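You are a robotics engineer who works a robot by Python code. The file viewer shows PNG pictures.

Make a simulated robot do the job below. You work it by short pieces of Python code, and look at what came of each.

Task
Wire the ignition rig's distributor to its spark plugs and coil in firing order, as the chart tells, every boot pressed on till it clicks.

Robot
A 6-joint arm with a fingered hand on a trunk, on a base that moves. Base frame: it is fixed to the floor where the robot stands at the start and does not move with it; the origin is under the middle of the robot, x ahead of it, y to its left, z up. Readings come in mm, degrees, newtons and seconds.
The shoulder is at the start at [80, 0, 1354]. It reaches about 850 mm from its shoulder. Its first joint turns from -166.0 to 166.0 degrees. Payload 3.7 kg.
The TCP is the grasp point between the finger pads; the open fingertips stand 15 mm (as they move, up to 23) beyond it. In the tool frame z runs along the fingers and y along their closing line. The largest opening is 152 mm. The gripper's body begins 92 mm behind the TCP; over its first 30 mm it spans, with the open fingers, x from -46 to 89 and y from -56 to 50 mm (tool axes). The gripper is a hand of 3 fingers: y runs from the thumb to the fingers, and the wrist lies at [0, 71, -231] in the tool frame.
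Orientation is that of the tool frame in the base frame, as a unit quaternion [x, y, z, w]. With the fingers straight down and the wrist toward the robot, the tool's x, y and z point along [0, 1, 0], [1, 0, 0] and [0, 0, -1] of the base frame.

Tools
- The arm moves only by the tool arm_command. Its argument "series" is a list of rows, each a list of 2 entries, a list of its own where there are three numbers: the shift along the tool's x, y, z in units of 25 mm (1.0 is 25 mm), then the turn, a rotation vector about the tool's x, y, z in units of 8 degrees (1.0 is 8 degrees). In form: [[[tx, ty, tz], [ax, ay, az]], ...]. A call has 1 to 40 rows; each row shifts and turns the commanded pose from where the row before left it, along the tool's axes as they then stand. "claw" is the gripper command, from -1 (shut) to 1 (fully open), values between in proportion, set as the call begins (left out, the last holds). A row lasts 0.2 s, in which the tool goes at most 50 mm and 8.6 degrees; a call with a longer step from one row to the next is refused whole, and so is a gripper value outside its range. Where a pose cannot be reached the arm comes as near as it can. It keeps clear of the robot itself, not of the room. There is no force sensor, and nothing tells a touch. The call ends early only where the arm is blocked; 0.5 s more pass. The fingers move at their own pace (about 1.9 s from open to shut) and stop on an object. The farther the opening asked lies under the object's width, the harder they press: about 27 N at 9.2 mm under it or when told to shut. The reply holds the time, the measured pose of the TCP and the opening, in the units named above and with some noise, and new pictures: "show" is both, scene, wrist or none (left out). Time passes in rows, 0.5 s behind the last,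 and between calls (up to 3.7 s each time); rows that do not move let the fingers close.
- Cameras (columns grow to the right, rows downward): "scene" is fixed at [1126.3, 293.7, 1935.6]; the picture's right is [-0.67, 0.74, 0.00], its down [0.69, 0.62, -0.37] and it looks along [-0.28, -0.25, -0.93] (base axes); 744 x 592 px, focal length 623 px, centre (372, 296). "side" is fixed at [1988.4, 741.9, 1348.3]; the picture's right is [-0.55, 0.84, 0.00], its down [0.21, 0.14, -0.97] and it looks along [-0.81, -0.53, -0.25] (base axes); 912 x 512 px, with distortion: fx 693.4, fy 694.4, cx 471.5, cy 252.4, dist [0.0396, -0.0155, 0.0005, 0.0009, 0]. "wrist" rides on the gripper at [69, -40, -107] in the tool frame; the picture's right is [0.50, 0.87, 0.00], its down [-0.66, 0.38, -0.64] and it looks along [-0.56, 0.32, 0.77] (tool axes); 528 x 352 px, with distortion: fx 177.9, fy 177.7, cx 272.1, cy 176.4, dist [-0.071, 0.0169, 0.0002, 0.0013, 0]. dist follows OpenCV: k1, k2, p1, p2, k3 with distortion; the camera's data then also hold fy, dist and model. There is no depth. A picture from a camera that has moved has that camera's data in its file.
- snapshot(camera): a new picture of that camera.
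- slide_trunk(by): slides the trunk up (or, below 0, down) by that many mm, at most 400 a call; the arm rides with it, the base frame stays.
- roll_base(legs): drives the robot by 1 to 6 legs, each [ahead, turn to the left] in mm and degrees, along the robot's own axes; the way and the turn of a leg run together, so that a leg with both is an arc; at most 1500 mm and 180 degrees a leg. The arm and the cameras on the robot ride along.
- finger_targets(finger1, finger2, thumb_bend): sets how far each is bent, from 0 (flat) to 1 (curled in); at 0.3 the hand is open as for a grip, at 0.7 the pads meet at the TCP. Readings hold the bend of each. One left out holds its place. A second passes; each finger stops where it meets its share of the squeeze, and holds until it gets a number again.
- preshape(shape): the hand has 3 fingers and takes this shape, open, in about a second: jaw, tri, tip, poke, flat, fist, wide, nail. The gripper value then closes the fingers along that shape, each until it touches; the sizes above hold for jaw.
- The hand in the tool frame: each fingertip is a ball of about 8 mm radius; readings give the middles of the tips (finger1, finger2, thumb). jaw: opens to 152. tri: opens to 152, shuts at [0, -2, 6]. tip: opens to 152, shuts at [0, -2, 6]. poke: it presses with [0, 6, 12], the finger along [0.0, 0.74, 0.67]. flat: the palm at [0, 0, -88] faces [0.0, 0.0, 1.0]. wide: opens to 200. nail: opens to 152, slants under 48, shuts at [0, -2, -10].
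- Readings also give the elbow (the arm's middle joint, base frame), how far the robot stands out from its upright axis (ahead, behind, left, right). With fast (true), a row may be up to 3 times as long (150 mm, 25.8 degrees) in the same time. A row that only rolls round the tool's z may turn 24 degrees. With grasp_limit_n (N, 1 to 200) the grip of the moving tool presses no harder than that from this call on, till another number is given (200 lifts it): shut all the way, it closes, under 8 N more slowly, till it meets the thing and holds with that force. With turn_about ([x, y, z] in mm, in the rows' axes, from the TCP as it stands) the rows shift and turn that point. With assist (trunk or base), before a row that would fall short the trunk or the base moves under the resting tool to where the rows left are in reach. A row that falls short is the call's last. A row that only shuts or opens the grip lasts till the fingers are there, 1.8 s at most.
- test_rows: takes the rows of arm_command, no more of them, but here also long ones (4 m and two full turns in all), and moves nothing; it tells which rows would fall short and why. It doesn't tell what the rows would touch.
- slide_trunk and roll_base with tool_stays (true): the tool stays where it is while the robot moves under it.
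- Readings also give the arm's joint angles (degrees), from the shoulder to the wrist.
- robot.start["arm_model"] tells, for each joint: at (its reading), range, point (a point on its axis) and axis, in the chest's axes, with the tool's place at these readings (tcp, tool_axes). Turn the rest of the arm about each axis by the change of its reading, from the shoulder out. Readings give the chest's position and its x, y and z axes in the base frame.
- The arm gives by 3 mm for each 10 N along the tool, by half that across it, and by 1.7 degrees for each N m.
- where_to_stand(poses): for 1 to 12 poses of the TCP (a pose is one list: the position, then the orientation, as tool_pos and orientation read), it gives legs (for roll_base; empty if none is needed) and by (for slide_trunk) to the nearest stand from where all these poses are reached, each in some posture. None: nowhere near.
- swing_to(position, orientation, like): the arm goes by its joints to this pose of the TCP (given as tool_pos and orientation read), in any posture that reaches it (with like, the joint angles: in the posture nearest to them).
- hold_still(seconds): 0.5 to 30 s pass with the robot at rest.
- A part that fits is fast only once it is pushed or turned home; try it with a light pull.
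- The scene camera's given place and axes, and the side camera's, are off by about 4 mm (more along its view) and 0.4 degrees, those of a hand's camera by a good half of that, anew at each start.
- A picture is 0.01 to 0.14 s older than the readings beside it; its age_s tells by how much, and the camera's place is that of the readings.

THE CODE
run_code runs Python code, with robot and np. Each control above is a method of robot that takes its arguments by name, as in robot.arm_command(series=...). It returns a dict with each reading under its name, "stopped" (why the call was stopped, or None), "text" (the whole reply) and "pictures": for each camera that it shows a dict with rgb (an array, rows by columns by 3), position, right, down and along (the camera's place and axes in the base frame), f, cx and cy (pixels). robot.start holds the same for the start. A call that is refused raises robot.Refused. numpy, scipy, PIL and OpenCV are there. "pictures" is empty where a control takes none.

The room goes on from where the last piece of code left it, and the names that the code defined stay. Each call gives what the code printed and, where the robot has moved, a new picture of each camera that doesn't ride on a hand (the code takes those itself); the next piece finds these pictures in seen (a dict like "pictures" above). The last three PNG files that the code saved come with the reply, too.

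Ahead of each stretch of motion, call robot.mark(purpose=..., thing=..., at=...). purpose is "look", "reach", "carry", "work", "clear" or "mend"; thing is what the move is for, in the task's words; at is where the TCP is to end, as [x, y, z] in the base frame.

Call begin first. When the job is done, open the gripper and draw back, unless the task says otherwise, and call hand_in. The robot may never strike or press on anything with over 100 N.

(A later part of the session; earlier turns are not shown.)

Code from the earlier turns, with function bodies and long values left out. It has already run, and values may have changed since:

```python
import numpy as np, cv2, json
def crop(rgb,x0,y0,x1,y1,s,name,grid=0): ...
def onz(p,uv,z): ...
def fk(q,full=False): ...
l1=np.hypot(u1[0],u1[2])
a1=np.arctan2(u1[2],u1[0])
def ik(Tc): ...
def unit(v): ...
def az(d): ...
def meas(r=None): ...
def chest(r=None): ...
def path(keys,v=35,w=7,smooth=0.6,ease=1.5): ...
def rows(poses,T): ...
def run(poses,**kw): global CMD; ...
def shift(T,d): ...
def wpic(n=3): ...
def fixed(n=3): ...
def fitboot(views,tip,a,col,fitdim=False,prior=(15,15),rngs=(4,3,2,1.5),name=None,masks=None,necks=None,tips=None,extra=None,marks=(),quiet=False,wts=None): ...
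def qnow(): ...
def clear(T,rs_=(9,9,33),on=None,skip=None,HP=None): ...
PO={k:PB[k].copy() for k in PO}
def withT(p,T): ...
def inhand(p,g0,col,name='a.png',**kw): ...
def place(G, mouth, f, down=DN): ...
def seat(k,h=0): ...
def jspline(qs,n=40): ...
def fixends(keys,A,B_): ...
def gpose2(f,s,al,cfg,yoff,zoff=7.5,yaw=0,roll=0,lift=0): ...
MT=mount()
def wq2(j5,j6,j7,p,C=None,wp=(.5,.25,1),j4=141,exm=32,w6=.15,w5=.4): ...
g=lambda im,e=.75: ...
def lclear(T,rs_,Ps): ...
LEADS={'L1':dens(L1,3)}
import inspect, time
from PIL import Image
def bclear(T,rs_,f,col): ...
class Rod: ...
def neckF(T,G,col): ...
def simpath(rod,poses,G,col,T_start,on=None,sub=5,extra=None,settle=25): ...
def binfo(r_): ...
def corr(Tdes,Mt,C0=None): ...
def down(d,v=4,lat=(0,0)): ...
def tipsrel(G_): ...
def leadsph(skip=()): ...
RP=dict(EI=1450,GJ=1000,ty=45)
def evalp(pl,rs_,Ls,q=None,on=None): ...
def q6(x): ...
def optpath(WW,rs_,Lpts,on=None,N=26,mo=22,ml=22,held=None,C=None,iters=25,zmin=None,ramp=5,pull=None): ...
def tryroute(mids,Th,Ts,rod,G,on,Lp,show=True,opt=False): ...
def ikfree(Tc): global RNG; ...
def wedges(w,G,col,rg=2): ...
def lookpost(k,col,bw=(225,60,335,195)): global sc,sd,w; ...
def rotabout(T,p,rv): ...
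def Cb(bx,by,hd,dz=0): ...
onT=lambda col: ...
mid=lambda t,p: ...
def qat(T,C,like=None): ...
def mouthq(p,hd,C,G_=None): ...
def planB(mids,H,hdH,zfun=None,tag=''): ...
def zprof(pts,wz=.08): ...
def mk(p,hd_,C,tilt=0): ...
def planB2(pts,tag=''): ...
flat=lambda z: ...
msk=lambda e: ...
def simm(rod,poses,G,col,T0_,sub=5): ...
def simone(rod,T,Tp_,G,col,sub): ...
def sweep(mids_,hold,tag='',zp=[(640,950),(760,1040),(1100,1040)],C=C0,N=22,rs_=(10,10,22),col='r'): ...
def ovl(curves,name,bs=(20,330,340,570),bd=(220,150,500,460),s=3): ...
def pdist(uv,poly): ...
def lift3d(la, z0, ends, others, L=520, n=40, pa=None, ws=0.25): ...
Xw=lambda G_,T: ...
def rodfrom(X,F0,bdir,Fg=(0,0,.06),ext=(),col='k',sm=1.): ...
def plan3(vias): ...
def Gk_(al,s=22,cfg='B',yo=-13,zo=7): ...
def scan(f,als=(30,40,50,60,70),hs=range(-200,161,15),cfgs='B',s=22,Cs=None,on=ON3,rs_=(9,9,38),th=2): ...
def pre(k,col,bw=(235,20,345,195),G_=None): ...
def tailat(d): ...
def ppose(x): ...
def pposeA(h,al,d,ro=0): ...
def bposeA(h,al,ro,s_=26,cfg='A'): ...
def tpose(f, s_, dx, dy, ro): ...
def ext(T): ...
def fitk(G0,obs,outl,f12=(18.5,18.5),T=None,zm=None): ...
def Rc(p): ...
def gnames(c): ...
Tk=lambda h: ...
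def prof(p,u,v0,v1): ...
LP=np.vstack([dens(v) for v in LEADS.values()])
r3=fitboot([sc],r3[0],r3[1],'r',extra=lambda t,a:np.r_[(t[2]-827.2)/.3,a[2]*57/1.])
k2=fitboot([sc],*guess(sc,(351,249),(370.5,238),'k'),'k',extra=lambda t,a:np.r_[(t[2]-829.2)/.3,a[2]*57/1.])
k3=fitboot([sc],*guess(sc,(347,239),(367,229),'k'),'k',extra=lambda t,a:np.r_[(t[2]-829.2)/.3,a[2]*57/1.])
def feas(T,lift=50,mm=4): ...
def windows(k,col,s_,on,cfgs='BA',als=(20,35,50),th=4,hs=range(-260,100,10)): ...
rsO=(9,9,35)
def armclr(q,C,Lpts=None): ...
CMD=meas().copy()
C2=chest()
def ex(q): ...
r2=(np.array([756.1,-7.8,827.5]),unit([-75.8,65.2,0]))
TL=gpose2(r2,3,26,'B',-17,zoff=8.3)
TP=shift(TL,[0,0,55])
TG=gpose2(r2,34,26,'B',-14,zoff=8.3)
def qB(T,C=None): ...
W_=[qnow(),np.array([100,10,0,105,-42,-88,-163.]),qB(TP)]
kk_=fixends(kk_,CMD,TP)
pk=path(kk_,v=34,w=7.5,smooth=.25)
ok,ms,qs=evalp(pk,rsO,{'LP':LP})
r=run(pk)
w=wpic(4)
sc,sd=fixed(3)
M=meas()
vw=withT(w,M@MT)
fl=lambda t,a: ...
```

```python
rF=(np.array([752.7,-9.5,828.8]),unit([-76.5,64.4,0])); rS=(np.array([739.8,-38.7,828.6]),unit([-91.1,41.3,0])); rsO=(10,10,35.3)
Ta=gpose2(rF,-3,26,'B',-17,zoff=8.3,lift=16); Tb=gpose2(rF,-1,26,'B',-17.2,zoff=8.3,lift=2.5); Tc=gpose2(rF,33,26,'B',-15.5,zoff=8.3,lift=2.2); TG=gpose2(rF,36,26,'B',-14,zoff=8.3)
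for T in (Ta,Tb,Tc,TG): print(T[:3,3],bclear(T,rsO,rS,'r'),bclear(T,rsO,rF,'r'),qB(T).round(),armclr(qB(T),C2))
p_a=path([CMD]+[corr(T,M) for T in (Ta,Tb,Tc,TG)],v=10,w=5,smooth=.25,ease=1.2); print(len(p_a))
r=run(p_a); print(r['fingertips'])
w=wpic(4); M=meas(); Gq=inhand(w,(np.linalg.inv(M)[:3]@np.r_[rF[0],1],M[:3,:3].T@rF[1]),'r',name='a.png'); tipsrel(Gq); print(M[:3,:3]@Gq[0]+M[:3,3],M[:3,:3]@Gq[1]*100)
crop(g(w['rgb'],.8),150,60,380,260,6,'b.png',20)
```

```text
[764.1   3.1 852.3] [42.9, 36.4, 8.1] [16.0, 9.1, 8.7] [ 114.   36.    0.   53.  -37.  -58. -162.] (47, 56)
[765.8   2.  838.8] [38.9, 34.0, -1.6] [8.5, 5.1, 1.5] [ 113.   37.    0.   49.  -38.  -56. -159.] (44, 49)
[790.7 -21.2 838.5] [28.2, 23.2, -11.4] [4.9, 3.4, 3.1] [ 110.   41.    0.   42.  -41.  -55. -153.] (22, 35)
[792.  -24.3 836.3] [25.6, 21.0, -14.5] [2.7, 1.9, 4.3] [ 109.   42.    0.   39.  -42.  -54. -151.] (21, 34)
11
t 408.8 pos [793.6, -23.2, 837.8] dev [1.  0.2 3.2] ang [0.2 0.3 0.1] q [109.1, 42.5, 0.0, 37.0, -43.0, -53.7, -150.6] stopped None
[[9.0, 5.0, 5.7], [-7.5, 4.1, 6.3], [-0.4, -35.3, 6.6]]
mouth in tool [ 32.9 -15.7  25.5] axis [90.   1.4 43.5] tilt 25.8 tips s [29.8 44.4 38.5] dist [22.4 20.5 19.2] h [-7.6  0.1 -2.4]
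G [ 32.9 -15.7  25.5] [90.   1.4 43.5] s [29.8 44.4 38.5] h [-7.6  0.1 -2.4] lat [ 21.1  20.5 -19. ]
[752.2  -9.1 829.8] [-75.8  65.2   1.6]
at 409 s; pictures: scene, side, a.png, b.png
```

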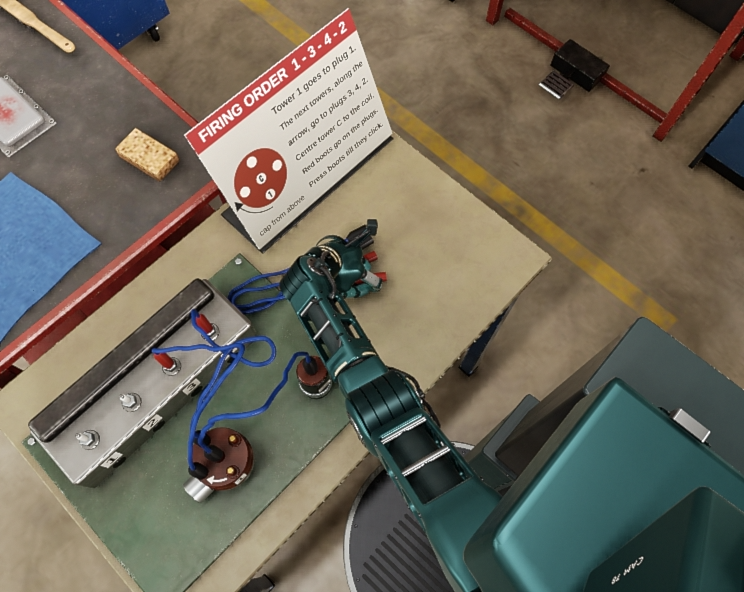

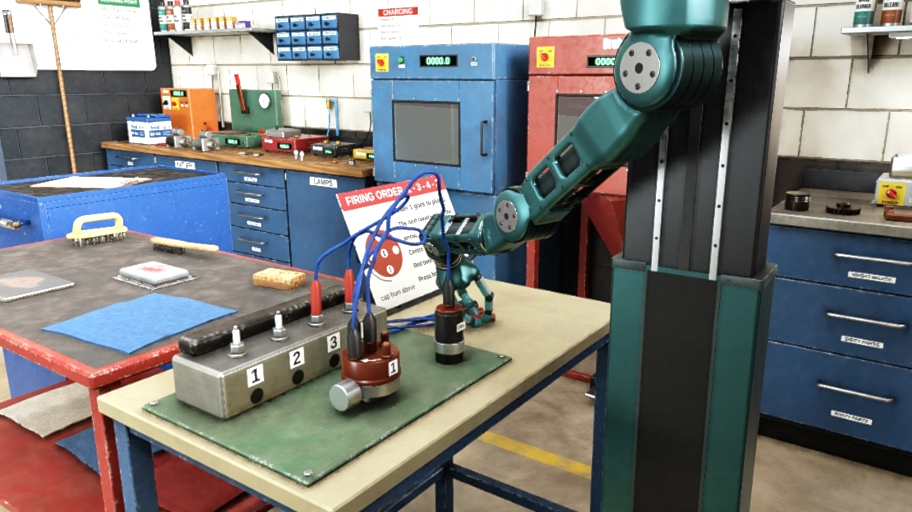

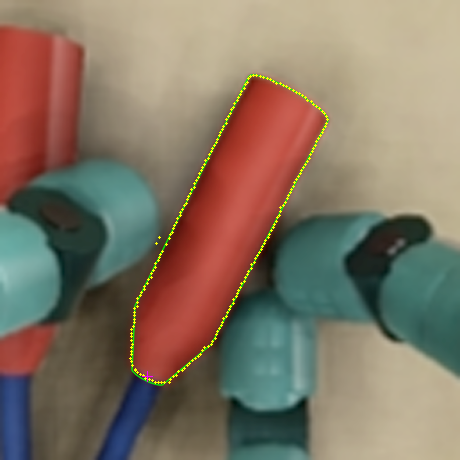

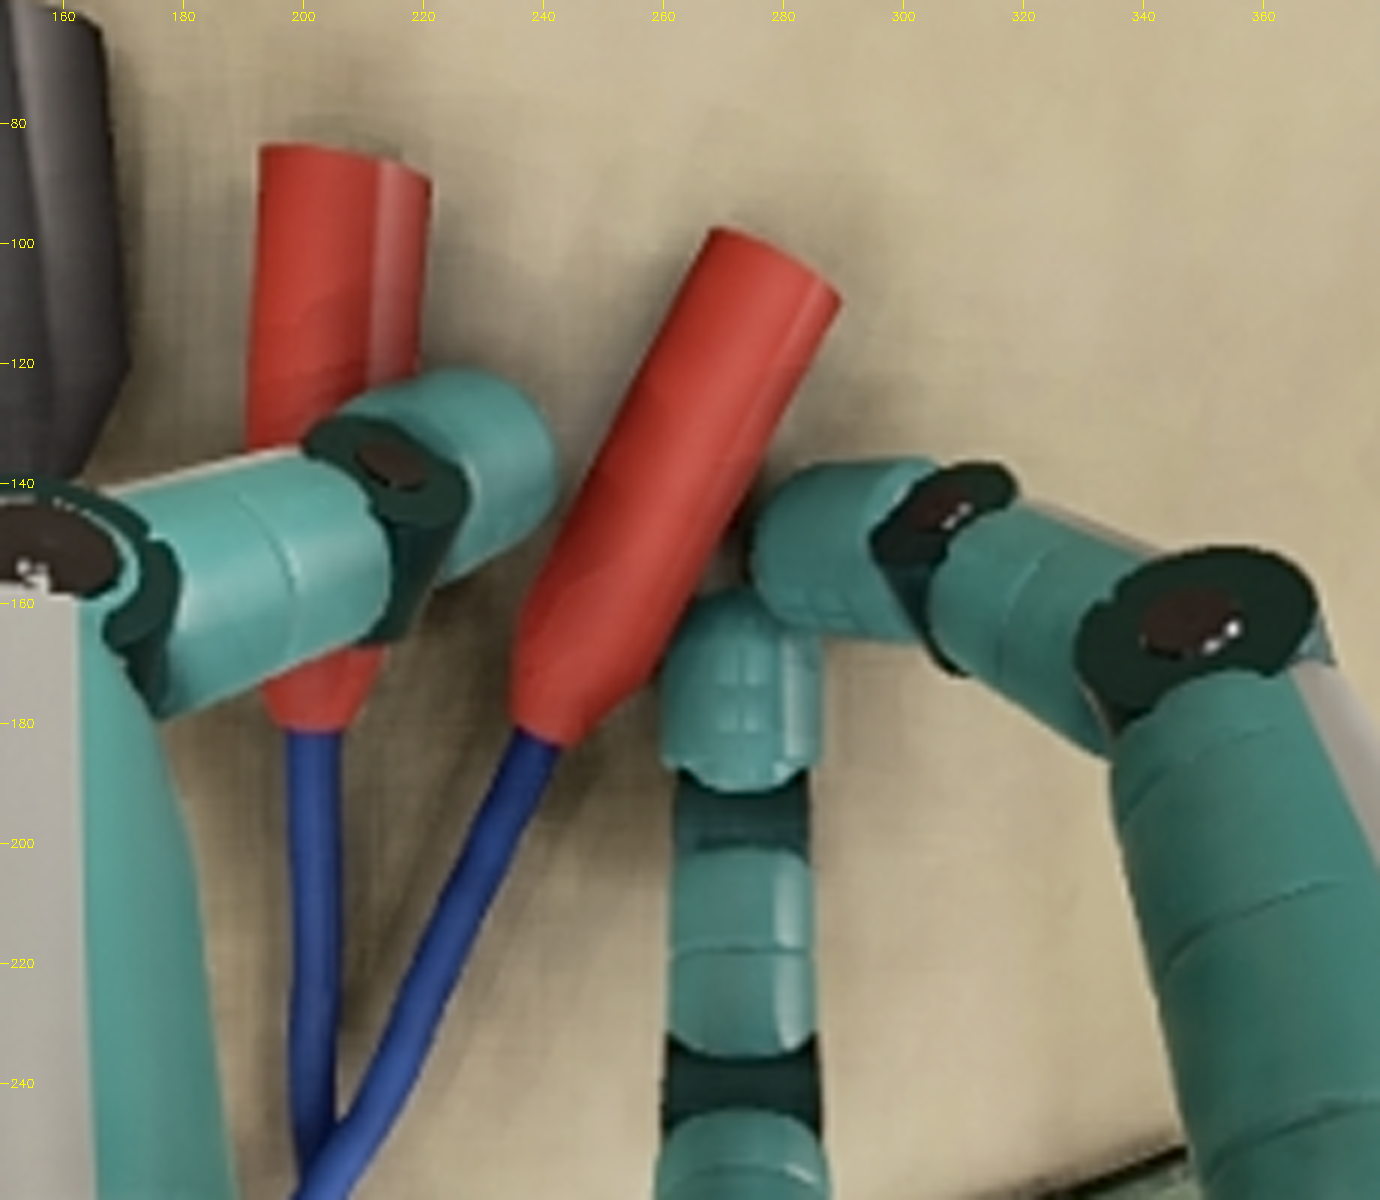

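```python
r=robot.finger_targets(thumb_bend=.75); LAST=r; print(r['fingertips'],r['bend'],r['tool_pos'])
w=wpic(4); M=meas(); msk=lambda e:((e[:,1]<135)|(e[:,1]>163)); Gq2=inhand(w,Gq,'r',name='a.png'); Gq2=inhand(w,Gq2,'r',name='a.png',masks=[msk],rngs=(2,1.5)); tipsrel(Gq2); print(M[:3,:3]@Gq2[0]+M[:3,3],M[:3,:3]@Gq2[1]*100)
crop(g(w['rgb'],.8),150,60,380,260,6,'b.png',20)
```

```text
[[8.9, 4.8, 7.0], [-10.1, 5.8, 7.9], [-0.1, -21.6, 11.2]] [0.68, 0.67, 0.67] [794.3, -26.6, 840.9]
mouth in tool [33.1 -9.  29.2] axis [90.8  1.5 41.9] tilt 24.8 tips s [31.1 48.  37.9] dist [17.4 15.6 12.3] h [-10.1  -1.3  -2.3]
mouth in tool [33.  -8.9 29.5] axis [90.6  1.6 42.4] tilt 25.1 tips s [31.2 48.  38. ] dist [17.5 15.6 12.3] h [-10.3  -1.4  -2.5]
G [33.  -8.9 29.5] [90.6  1.6 42.4] s [31.2 48.  38. ] h [-10.3  -1.4  -2.5] lat [ 14.2  15.5 -12.1]
[755.7  -6.1 829.2] [-75.7  65.3   2.4]
at 410 s; pictures: scene, side, a.png, b.png
```

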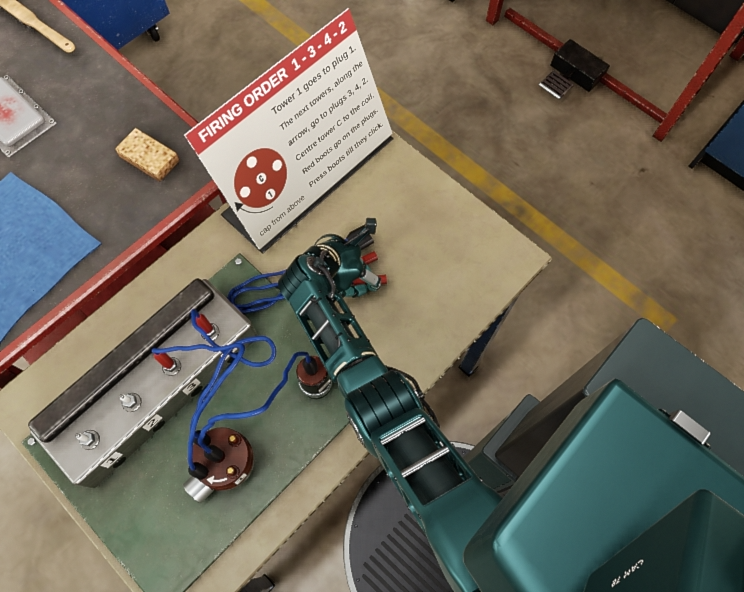

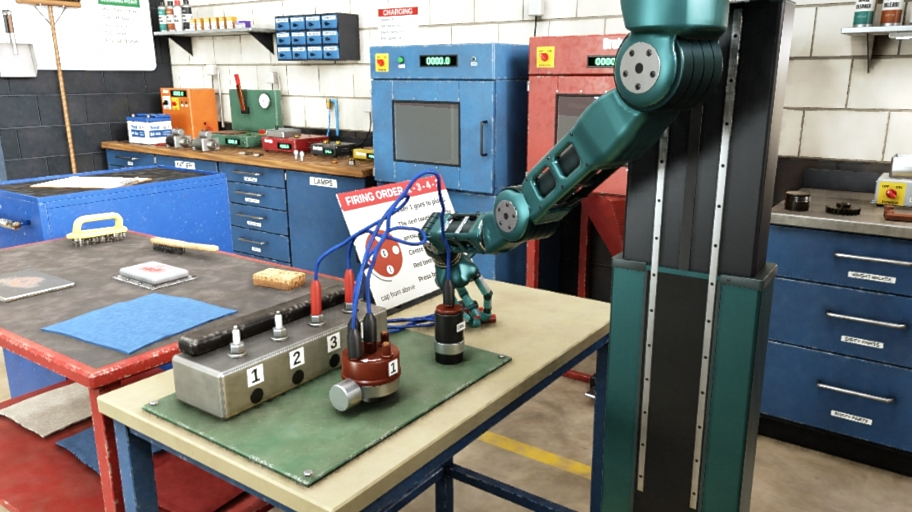

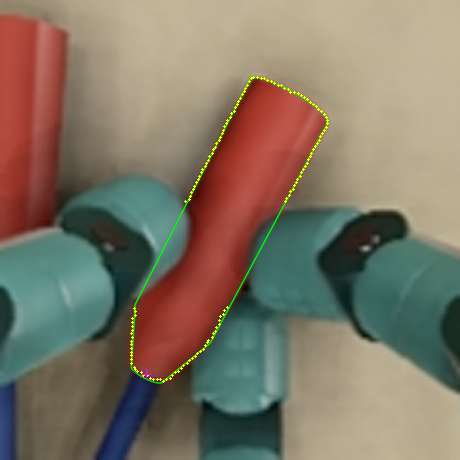

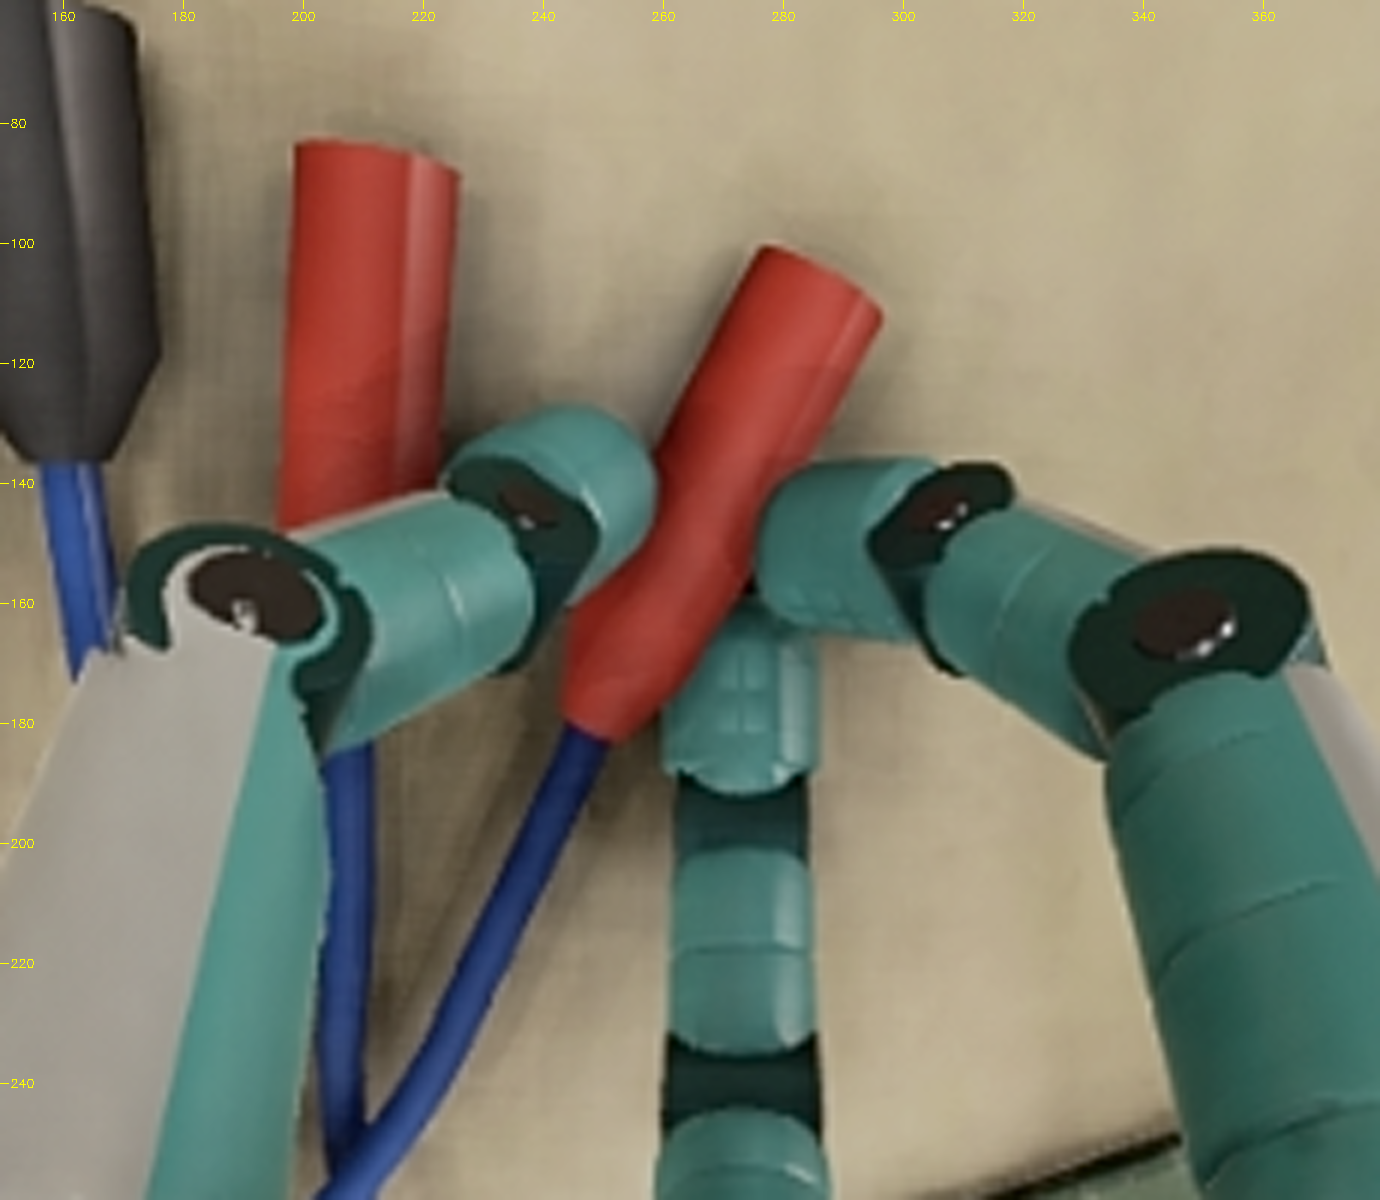

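```python
r=robot.finger_targets(thumb_bend=.59); LAST=r; print(r['fingertips'],r['tool_pos'])
r=down(3.5,v=4,lat=az(230)[:2]*2.0)
r=robot.finger_targets(finger1=.70,finger2=.70,thumb_bend=.75); LAST=r; print(r['fingertips'],r['bend'],r['tool_pos'])
w=wpic(4); M=meas(); Gq2=inhand(w,Gq2,'r',name='a.png'); Gq2=inhand(w,Gq2,'r',name='a.png',masks=[msk],rngs=(2,1.5)); tipsrel(Gq2); print(M[:3,:3]@Gq2[0]+M[:3,3],M[:3,:3]@Gq2[1]*100)
crop(g(w['rgb'],.8),150,60,380,260,6,'b.png',20)
```

```text
[[10.9, 5.0, 7.1], [-5.1, 3.3, 7.3], [-0.3, -42.2, 14.4]] [794.0, -28.3, 841.9]
t 412.6 pos [790.9, -27.7, 838.5] dev [-0.4 -2.8  7.4] ang [-0.5  0.7  0.3] q [109.1, 43.7, 0.0, 34.5, -44.4, -52.0, -148.9] stopped None
  tips [[9.2, 5.0, 7.2], [-9.6, 6.4, 5.4], [-0.7, -45.2, 11.1]]
[[7.6, 3.5, 7.3], [-8.0, 4.0, 7.9], [-0.3, -24.6, 8.8]] [0.69, 0.69, 0.66] [789.6, -30.1, 838.2]
mouth in tool [32.  -8.9 27.3] axis [90.2  6.  42.7] tilt 25.3 tips s [29.8 43.6 37.9] dist [16.1 15.5 13.8] h [-8.  -0.9 -2.5]
mouth in tool [32.  -8.9 27.1] axis [90.4  5.8 42.3] tilt 25.0 tips s [29.7 43.6 37.9] dist [16.1 15.5 13.8] h [-8.  -0.9 -2.5]
G [32.  -8.9 27.1] [90.4  5.8 42.3] s [29.7 43.6 37.9] h [-8.  -0.9 -2.5] lat [ 14.   15.5 -13.6]
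[752.4 -11.1 828.5] [-73.1  68.1   2.6]
at 414 s; pictures: scene, side, a.png, b.png
```

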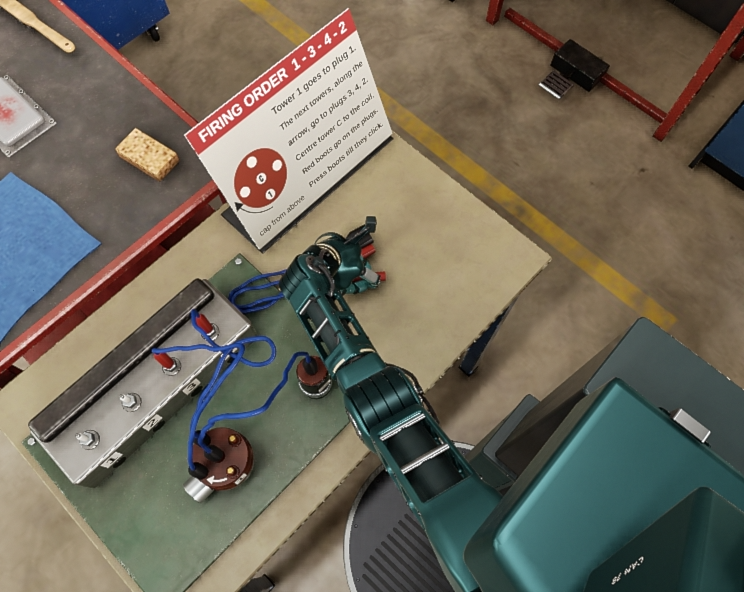

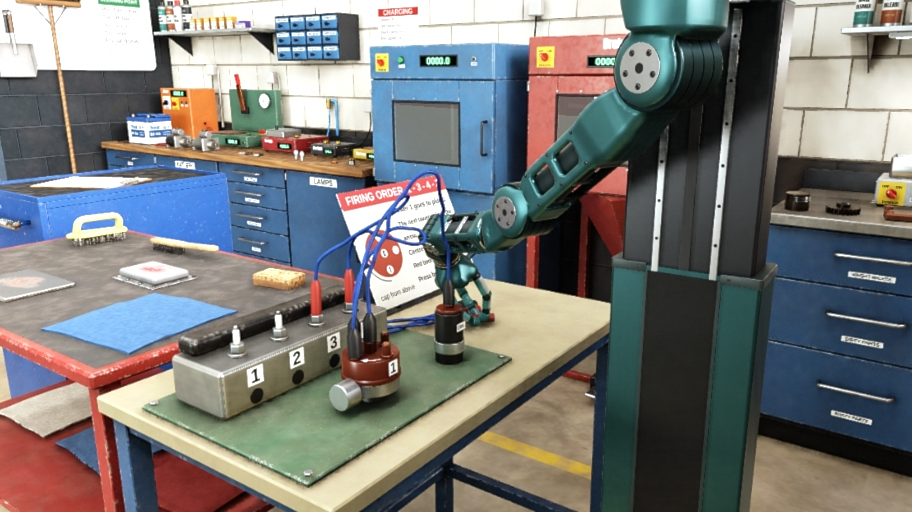

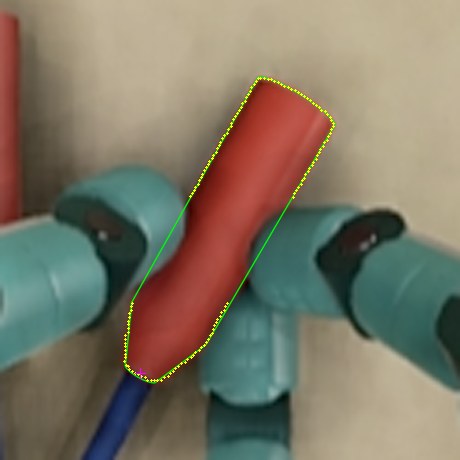

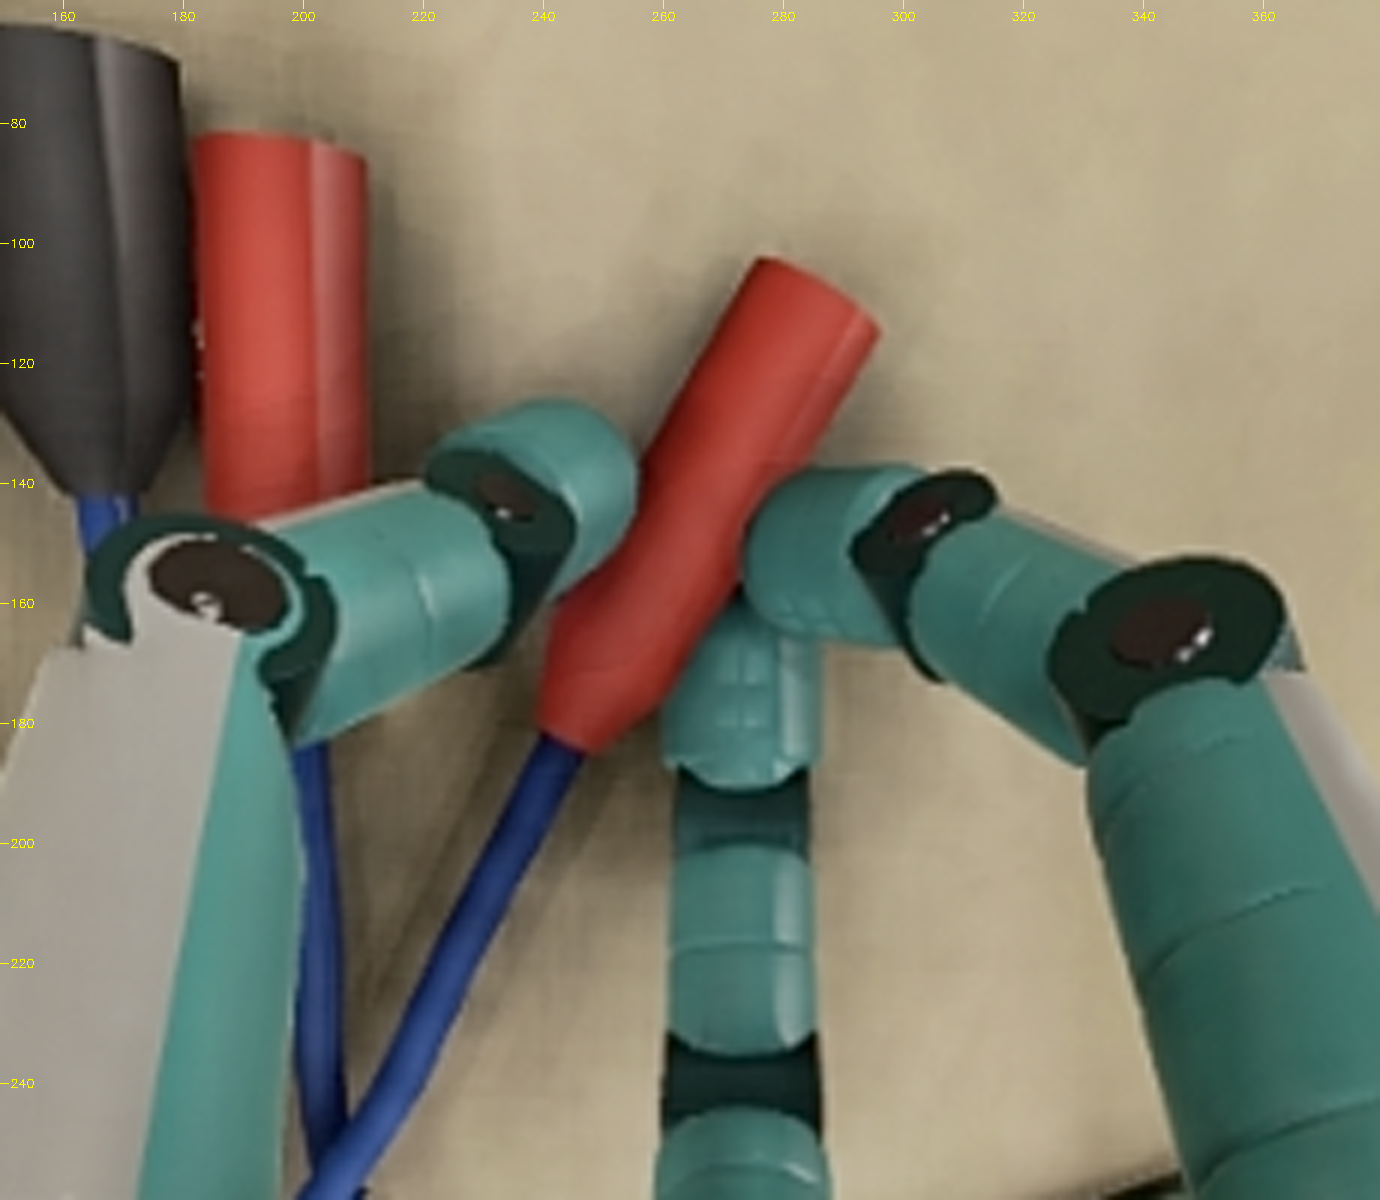

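```python
G=Gq2; M=meas(); Mz=M.copy(); C00=CMD.copy()
lc=[((335,281.5),833),((320,283),836),((304,281),838),((292,284),839),((280,284),840),((262,289),841),((245,290),841),((236,295),840),((232,302),838),((233,309),834),((238,312.5),831),((246,312),830),((258,309),830),((272,302),830),((281,293),829),((288,286),826),((304,280),823),((313,273),822),((322,268),822),((336,258),825)]
F0=neckF(M,G,'r'); pts=[F0[:3,3]]+[onz(sc,u,z) for u,z in lc]+[k2[0]-k2[1]*46]
rod2=Rod(pts,F0,k2[1],col='k',**RP); print(rod2.L,np.round(pts).astype(int).tolist())
ld=[((335,281),823),((320,286),822),((300,295),826),((275,301),837),((262,301),835),((238,307),831),((229,305),830),((228,297),830),((234,289),830),((260,275),830),((283,271),825),((300,263),822),((325,251),823)]
X3=np.array([r3[0]-r3[1]*65]+[onz(sc,u,z) for u,z in ld]+[k3[0]-k3[1]*46]); print(X3.round().astype(int).tolist())
for p,h in (((850,60,1050),-43),((850,150,1100),-43),((900,170,1100),-50),((1000,180,1080),-50),((1100,170,1060),-60),((1200,150,1060),-70),((1300,120,1100),-80),((1350,80,1150),-85),((1380,40,1100),-90),((1330,-60,1000),-100),((1236,-143,980),-112)):
    T=place(G,p,h); q_=qB(T); print(p,h,None if q_ is None else (q_.round(),round(ex(q_))),clear(T,(10,10,22)),round(lclear(T,(10,10,22),LP)))
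```

```text
527.242667161802 [[800, -56, 827], [832, -71, 833], [854, -89, 836], [872, -114, 838], [892, -126, 839], [908, -143, 840], [938, -161, 841], [961, -183, 841], [980, -188, 840], [994, -184, 838], [1002, -174, 834], [1000, -164, 831], [989, -154, 830], [970, -141, 830], [942, -132, 830], [917, -133, 829], [897, -134, 826], [867, -121, 823], [844, -119, 822], [825, -114, 822], [792, -107, 825], [759, -97, 829]]
[[803, -64, 827], [828, -75, 823], [855, -90, 822], [895, -104, 826], [938, -126, 837], [954, -145, 835], [993, -172, 831], [1001, -188, 830], [991, -201, 830], [972, -205, 830], [919, -189, 830], [882, -164, 825], [846, -153, 822], [795, -135, 823], [749, -118, 829]]
(850, 60, 1050) -43 (array([ 153.,   21.,    0.,  108.,   63.,  -84., -156.]), 200) (156.3, 'coil', 'f1') 145
(850, 150, 1100) -43 None (217.9, 'coil', 'f1') 199
(900, 170, 1100) -50 None (201.7, 'coil', 'f1') 172
(1000, 180, 1080) -50 None (165.6, 'coil', 'th') 113
(1100, 170, 1060) -60 None (170.3, 'coil', 'th') 89
(1200, 150, 1060) -70 None (151.3, 'C', 'th') 100
(1300, 120, 1100) -80 (array([  19.,   13.,    0.,  136.,  -92., -111.,  -76.]), 183) (182.0, 'T2', 'th') 130
(1350, 80, 1150) -85 (array([  23.,   29.,    0.,  121.,  -94., -112.,  -78.]), 263) (228.7, 'T2', 'th') 162
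(1380, 40, 1100) -90 (array([  26.,   31.,    0.,  102.,  -89., -113.,  -60.]), 266) (197.0, 'T2', 'th') 176
(1330, -60, 1000) -100 (array([  39.,   33.,    0.,   75.,  -78., -107.,  -33.]), 246) (92.0, 'T2', 'cam') 83
(1236, -143, 980) -112 (array([  53.,   42.,    0.,   54.,  -74., -102.,  -21.]), 233) (18.4, 'T2', 'cam') 16
at 414 s; pictures: none, as the robot has not moved
```

```python
def ex(q): return 200 if abs(q[0])>60 else 80+np.cos(np.radians(q[0]))*l1*np.cos(np.radians(q[1]-90)+a1)
rsR=(10,10,22); HP2=-112
def carry(mids_,hold,zp,N=22,G_=None,col='r',rs_=rsR,ml=25):
    G_=G_ or G; TH_=place(G_,*hold[-1]); hq=[qB(place(G_,*p)) for p in hold]
    W1=[qnow()]+[wq2(*j,p,exm=-999) for j,p in mids_]+[hq[0]]
    k1,Z=optpath(W1,rs_,LP,held=(*G_,col),N=N,ml=ml,mo=25,ramp=10,pull=zp,iters=12)
    ks=jspline([q6(z) for z in Z[:-2:2]]+hq,150); return fixends(ks,meas(),TH_)
def yzprof(pts,wy=.1,wz=.08):
    pts=np.array(pts,float); return lambda t,T:np.hypot((T[1,3]-np.interp(t,pts[:,0],pts[:,1]))*wy,(T[2,3]-np.interp(t,pts[:,0],pts[:,2]))*wz)
def top(curves,name,hands=()):
    im=np.full((760,1600,3),235,np.uint8); P_=lambda X:(np.c_[(1500-np.atleast_2d(X)[:,0])*1.9,(np.atleast_2d(X)[:,1]+260)*1.4]).astype(np.int32)
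    im=np.full((1000,1700,3),235,np.uint8); P_=lambda X:(np.c_[(1520-np.atleast_2d(X)[:,0])*1.9,(np.atleast_2d(X)[:,1]+250)*1.9]).astype(np.int32)
    cv2.polylines(im,[P_(np.array([[493,205],[1450,170],[1436,-250]]))],False,(120,100,60),2); cv2.polylines(im,[P_(np.array([[1015,-100],[1386,-112],[1383,-232],[1012,-220]]))],True,(90,90,90),2)
    for c,r_ in ((PO['C'],48),(PO['coil'],26)): cv2.circle(im,tuple(P_(c)[0].tolist()),int(r_*1.9),(120,40,40),2)
    cv2.polylines(im,[P_(np.array([[1243,0],[1290,-1],[1291,45],[1244,47]]))],True,(90,90,90),2)
    for c in PO.values(): cv2.circle(im,tuple(P_(c)[0].tolist()),12,(0,0,0),1)
    for v in LEADS.values(): cv2.polylines(im,[P_(v)],False,(150,170,230),2)
    for i,X in enumerate(curves):
        col=[(255,0,0),(255,140,0),(170,170,0),(0,170,0),(0,190,190),(200,0,200),(60,60,255),(0,0,0)][i%8]; uv=P_(X); cv2.polylines(im,[uv],False,col,2); cv2.polylines(im,[uv[-4:]],False,col,14)
        for j in (0,15,30,45,len(X)-1): cv2.putText(im,str(int(X[j,2])),tuple((uv[j]+[8,-6]).tolist()),0,.5,col,1)
    Image.fromarray(im).save(name)
midsA=[((-40,-70,-150),(790,10,930)),((-35,-95,-150),(830,120,980)),((-45,-105,-140),(950,170,960)),((-65,-108,-110),(1120,160,960))]
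holdA=[((1290,110,1030),-80),((1350,50,1060),-88),((1360,-20,1030),-95),((1300,-90,995),-105),((1236,-143,977),HP2)]
for j,p in midsA: q_=wq2(*j,p,exm=-999); T=C2@fk(q_); print(q_.round(),T[:3,3].round(),(T[:3,:3]@G[1]).round(2))
print([None if qB(place(G,*p)) is None else qB(place(G,*p)).round().tolist() for p in holdA])
```

```text
[ 111.   25.    0.   88.  -40.  -70. -150.] [789.   9. 930.] [-0.6  0.8 -0.2]
[ 116.   14.    0.  121.  -35.  -95. -150.] [829. 119. 980.] [-0.3  0.9 -0.4]
[  97.    1.    0.  136.  -45. -105. -140.] [949. 169. 960.] [-0.3  0.9 -0.4]
[  52.   -7.    0.  136.  -65. -108. -110.] [1119.  159.  960.] [-0.5  0.6 -0.6]
[[22.0, 3.0, 0.0, 129.0, -84.0, -108.0, -59.0], [26.0, 22.0, 0.0, 108.0, -86.0, -111.0, -57.0], [34.0, 31.0, 0.0, 86.0, -80.0, -109.0, -42.0], [44.0, 36.0, 0.0, 68.0, -76.0, -106.0, -29.0], [53.0, 42.0, 0.0, 53.0, -74.0, -102.0, -21.0]]
at 414 s; pictures: none, as the robot has not moved
```

```python
t0=time.time()
ksA=carry(midsA,holdA,yzprof([(0,-30,840),(.15,20,940),(.3,120,985),(.5,175,965),(.75,165,960),(1,115,1070)]))
pA=path(ksA,v=36,w=8.2,smooth=.3); ok,ms,qs=evalp(pA,rsR,{'LP':LP}); print([armclr(q,C2)[0] for q in qs[::3]])
rdA,oA,mom=simm(rod2,pA,G,'r',Mz); rdA2,oA2=simpath(rdA,path([pA[-1],place(G,seat('p2'),HP2)],v=20),G,'r',pA[-1],settle=40); print(time.time()-t0,binfo(rdA),binfo(rdA2))
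print([x[-1].round().astype(int).tolist() for x in oA[::2]]); print([T[:3,3].round().astype(int).tolist() for T in pA[::3]])
n=len(oA); top([oA[int(n*f)] for f in (.12,.25,.38,.5,.62,.75,.87)]+[oA2[-1]],'a.png')
```

```text
rows 32 maxstep 14.8 minmarg 4.1 end [  52.9   41.9    0.    53.   -74.  -102.3  -20.8]
clear [13, 40, 68, 81, 91, 92, 81, 72, 69, 74, 82, 91, 96, 104, 101, 90, 86, 93, 96, 107, 119, 129, 141, 148, 141, 126, 108, 83, 56, 32, 18, 16] (13.6, 'table', 'f2')
LP [58, 54, 47, 42, 34, 29, 23, 23, 30, 44, 63, 87, 99, 99, 99, 99, 99, 92, 89, 97, 99, 99, 99, 99, 99, 99, 96, 80, 58, 34, 18, 15]
ex 65
[19, 29, 34, 54, 122, 193, 245, 274, 254, 200, 134]
17.189907550811768 mouth [1148.   -3.  835.] az 109 el -43 mouth [1151.   -7.  835.] az 104 el -43
[[718, -87, 829], [712, -84, 829], [708, -86, 829], [707, -87, 829], [710, -84, 829], [730, -70, 829], [736, -62, 829], [740, -41, 829], [809, -15, 828], [909, 1, 833], [952, 12, 837], [1039, 12, 837], [1130, 9, 837], [1136, 2, 837], [1136, -1, 837], [1147, -3, 837]]
[[788, -26, 849], [807, 27, 929], [862, 104, 973], [949, 161, 971], [1052, 172, 960], [1154, 156, 979], [1241, 135, 1032], [1326, 104, 1082], [1374, 19, 1085], [1332, -64, 1043], [1259, -130, 1019]]
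at 414 s; pictures: a.png
```

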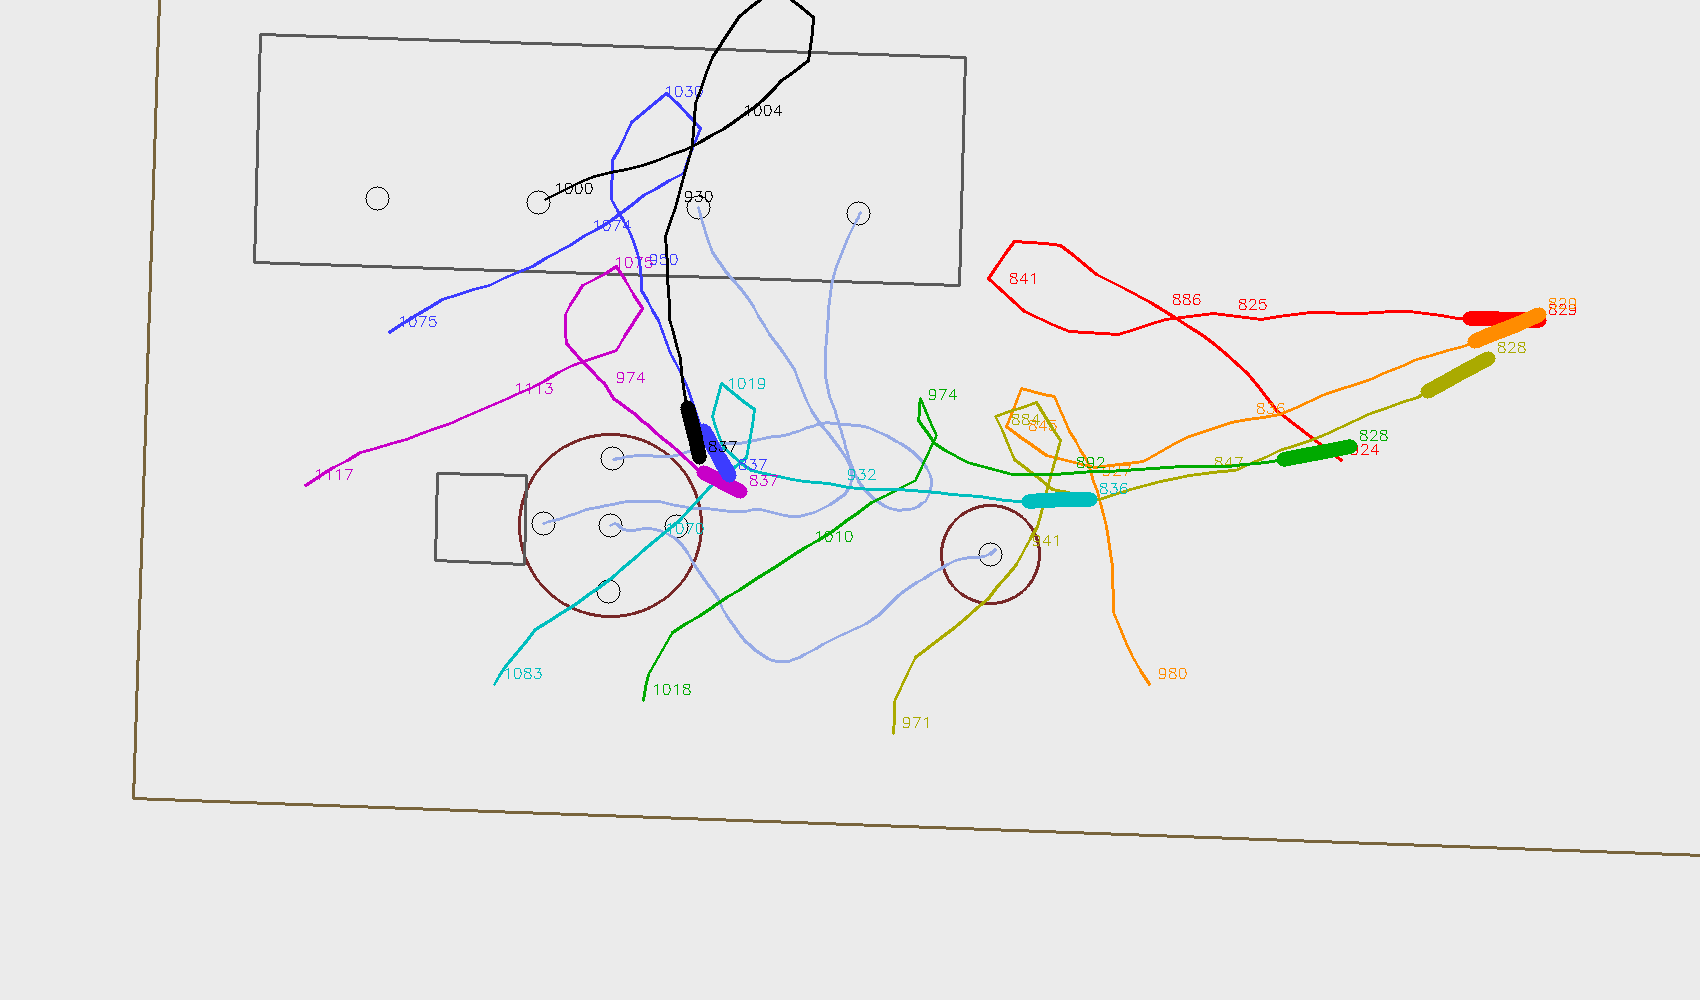

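```python
import os; print(os.cpu_count())
def elbow(q,C=None):
    C=chest() if C is None else C; T,ps,_=fk(q,True); return (C[:3,:3]@ps[2]+C[:3,3]).round()
UP=np.array([0,0,1.])
for p in ((820,20,1150),(850,120,1280),(920,200,1320),(1050,220,1330),(1150,220,1330),(1250,220,1330),(1350,200,1320),(1420,150,1300)):
    for h in (-150,-120,-90,-60,-30,0,30):
        T=place(G,p,h,UP); s=ik(np.linalg.inv(C2)@T)
        s=[q for q in s if q[3]<143]
        if s: print(p,h,[(q[[0,1,3,4,5,6]].round().astype(int).tolist(),elbow(q).astype(int).tolist()) for q in s])
```

```text
2
(820, 20, 1150) -150 [([114, -6, 105, -38, 10, 110], [1081, 443, 1010]), ([114, -6, 105, 142, -10, -70], [1081, 443, 1010])]
(820, 20, 1150) -120 [([139, -1, 100, 104, -60, -19], [1061, 427, 1011])]
(820, 20, 1150) -90 [([150, 17, 76, 107, -100, -13], [966, 377, 1037])]
(850, 120, 1280) -120 [([155, -9, 137, 95, -69, 16], [1096, 451, 1011])]
(850, 120, 1280) -90 [([162, 10, 115, 118, -99, 22], [992, 415, 1023])]
(1050, 220, 1330) -60 [([162, 0, 142, 144, -104, 48], [1048, 433, 1012])]
(1050, 220, 1330) -30 [([145, 14, 123, 156, -114, 54], [986, 378, 1030])]
(1150, 220, 1330) -150 [([11, 0, 142, -106, -81, 109], [1116, 438, 1012])]
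(1150, 220, 1330) -30 [([132, 3, 138, 144, -105, 48], [1045, 404, 1015])]
(1250, 220, 1330) -150 [([8, 14, 122, -109, -85, 114], [1198, 429, 1031])]
(1250, 220, 1330) 0 [([100, 12, 125, 141, -107, 45], [1063, 339, 1027])]
(1350, 200, 1320) -150 [([8, 28, 96, -109, -88, 125], [1269, 417, 1068])]
(1350, 200, 1320) -120 [([2, 11, 124, -92, -69, 118], [1182, 441, 1025])]
(1350, 200, 1320) 0 [([82, 14, 120, 126, -101, 33], [1098, 330, 1030])]
(1420, 150, 1300) -150 [([13, 40, 69, -107, -89, 141], [1320, 390, 1114])]
(1420, 150, 1300) -120 [([9, 20, 105, -93, -64, 130], [1230, 421, 1045])]
(1420, 150, 1300) -90 [([16, 3, 130, 123, 38, -69], [1131, 430, 1014]), ([16, 3, 130, -57, -38, 111], [1131, 430, 1014])]
(1420, 150, 1300) -60 [([42, -6, 140, -136, 34, -141], [1080, 445, 1010]), ([42, -6, 140, 44, -34, 39], [1080, 445, 1010])]
(1420, 150, 1300) -30 [([67, 4, 129, 95, -71, 21], [1103, 391, 1015])]
(1420, 150, 1300) 0 [([73, 21, 103, 118, -100, 21], [1128, 295, 1048])]
at 414 s; pictures: none, as the robot has not moved
```

```python
def show(q):
    T=C2@fk(np.array(q,float)); nd=-T[:3,:3]@G[1]; print(np.round(q).astype(int).tolist(),'tcp',T[:3,3].round(),'neck az',round(np.degrees(np.arctan2(nd[1],nd[0]))),'el',round(np.degrees(np.arcsin(nd[2]))),'hand az',round(np.degrees(np.arctan2(T[1,2],T[0,2]))),'el',round(np.degrees(np.arcsin(T[2,2]))),'fing el',round(np.degrees(np.arcsin(T[2,1]))),'elbow',elbow(np.array(q,float)))
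for j,p in [((-42,-62,-152),(795,-10,900)),((-45,-75,-160),(800,10,1100)),((-55,-80,-165),(810,30,1300)),((-70,-80,-165),(850,60,1500)),((-80,-80,-165),(950,70,1600)),((-85,-85,-165),(1080,80,1620)),((-85,-90,-160),(1220,90,1600)),((-85,-100,-150),(1330,90,1500)),((-85,-105,-125),(1350,70,1350))]:
    show(wq2(*j,p,exm=-999))
for p,h in (((1340,50,1250),-88),((1320,20,1130),-92),((1305,-10,1050),-98),((1280,-80,1000),-105)): 
    q_=qB(place(G,p,h)); show(q_) if q_ is not None else print(p,'none')
```

```text
[109, 26, 0, 78, -42, -62, -152] tcp [794. -11. 900.] neck az -47 el 7 hand az 172 el -66 fing el -16 elbow [1023.  274. 1062.]
[107, 25, 0, 117, -45, -75, -160] tcp [ 799.    9. 1100.] neck az -47 el 15 hand az -158 el -53 fing el -37 elbow [1031.  277. 1058.]
[102, 40, 0, 132, -55, -80, -165] tcp [ 809.   29. 1300.] neck az -45 el 25 hand az -149 el -34 fing el -55 elbow [1029.  203. 1115.]
[93, 68, 0, 130, -70, -80, -165] tcp [ 848.   59. 1500.] neck az -38 el 41 hand az -145 el -18 fing el -53 elbow [1065.  116. 1257.]
[75, 86, 0, 123, -80, -80, -165] tcp [ 948.   69. 1600.] neck az -22 el 51 hand az -133 el -15 fing el -43 elbow [1173.  114. 1367.]
[52, 95, 0, 122, -85, -85, -165] tcp [1078.   79. 1620.] neck az 1 el 60 hand az -109 el -17 fing el -33 elbow [1289.  180. 1420.]
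[34, 93, 0, 121, -85, -90, -160] tcp [1218.   89. 1601.] neck az 21 el 65 hand az -86 el -20 fing el -28 elbow [1363.  257. 1408.]
[28, 80, 0, 121, -85, -100, -150] tcp [1328.   89. 1501.] neck az 8 el 69 hand az -74 el -30 fing el -23 elbow [1385.  286. 1331.]
[30, 55, 0, 129, -85, -105, -125] tcp [1348.   69. 1351.] neck az -11 el 79 hand az -73 el -31 fing el -12 elbow [1343.  296. 1189.]
[27, 46, 0, 119, -98, -110, -93] tcp [1349.   61. 1291.] neck az -155 el 90 hand az -88 el -25 fing el -3 elbow [1321.  322. 1141.]
[32, 30, 0, 113, -89, -110, -70] tcp [1330.   30. 1171.] neck az -156 el 90 hand az -92 el -25 fing el -3 elbow [1252.  338. 1076.]
[36, 26, 0, 99, -84, -111, -51] tcp [1316.   -1. 1091.] neck az -156 el 90 hand az -98 el -25 fing el -3 elbow [1227.  337. 1062.]
[45, 32, 0, 76, -78, -107, -34] tcp [1292.  -73. 1041.] neck az -155 el 90 hand az -105 el -25 fing el -3 elbow [1232.  296. 1083.]
at 414 s; pictures: none, as the robot has not moved
```

```python
import inspect, time
sc,sd=fixed(4); w=wpic(3)
Image.fromarray(g(sc['rgb'],.8)).resize((1116,888)).save('a.png'); Image.fromarray(g(sd['rgb'],.8)).resize((1368,768)).save('b.png'); Image.fromarray(g(w['rgb'],.7)).resize((1056,704)).save('c.png')
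print(meas(),CMD,qnow(),LAST['fingertips'])
print([k for k in dir(rod2) if not k.startswith('_')]); print(rod2.geo()[1][::4].round())
print(RP)
```

```text
[[ -0.7   0.6  -0.4 789.6]
 [  0.6   0.8   0.3 -30.1]
 [  0.4  -0.   -0.9 838.2]
 [  0.    0.    0.    1. ]] [[ -0.7   0.6  -0.3 791.3]
 [  0.6   0.8   0.3 -24.9]
 [  0.4   0.   -0.9 831.1]
 [  0.    0.    0.    1. ]] [ 109.1   43.8    0.    34.5  -44.8  -51.9 -148.6] [[7.6, 3.5, 7.3], [-8.0, 4.0, 7.9], [-0.3, -24.6, 8.8]]
['F', 'K', 'L', 'R', 'boot', 'col', 'err', 'far', 'geo', 'l', 'mask', 'mu', 'n', 'off', 'rad', 'rel', 'rest', 'seg', 'step', 'ty', 'wt']
[[ 808.  -59.  828.]
 [ 838.  -76.  834.]
 [ 861. -101.  837.]
 [ 887. -124.  839.]
 [ 914. -146.  840.]
 [ 943. -165.  841.]
 [ 970. -184.  840.]
 [ 998. -174.  834.]
 [ 985. -148.  829.]
 [ 954. -133.  829.]
 [ 920. -131.  828.]
 [ 886. -128.  824.]
 [ 853. -117.  822.]
 [ 819. -110.  822.]
 [ 785. -104.  825.]
 [ 755.  -94.  828.]]
{'EI': 1450, 'GJ': 1000, 'ty': 45}
at 414 s; pictures: a.png, b.png, c.png
```

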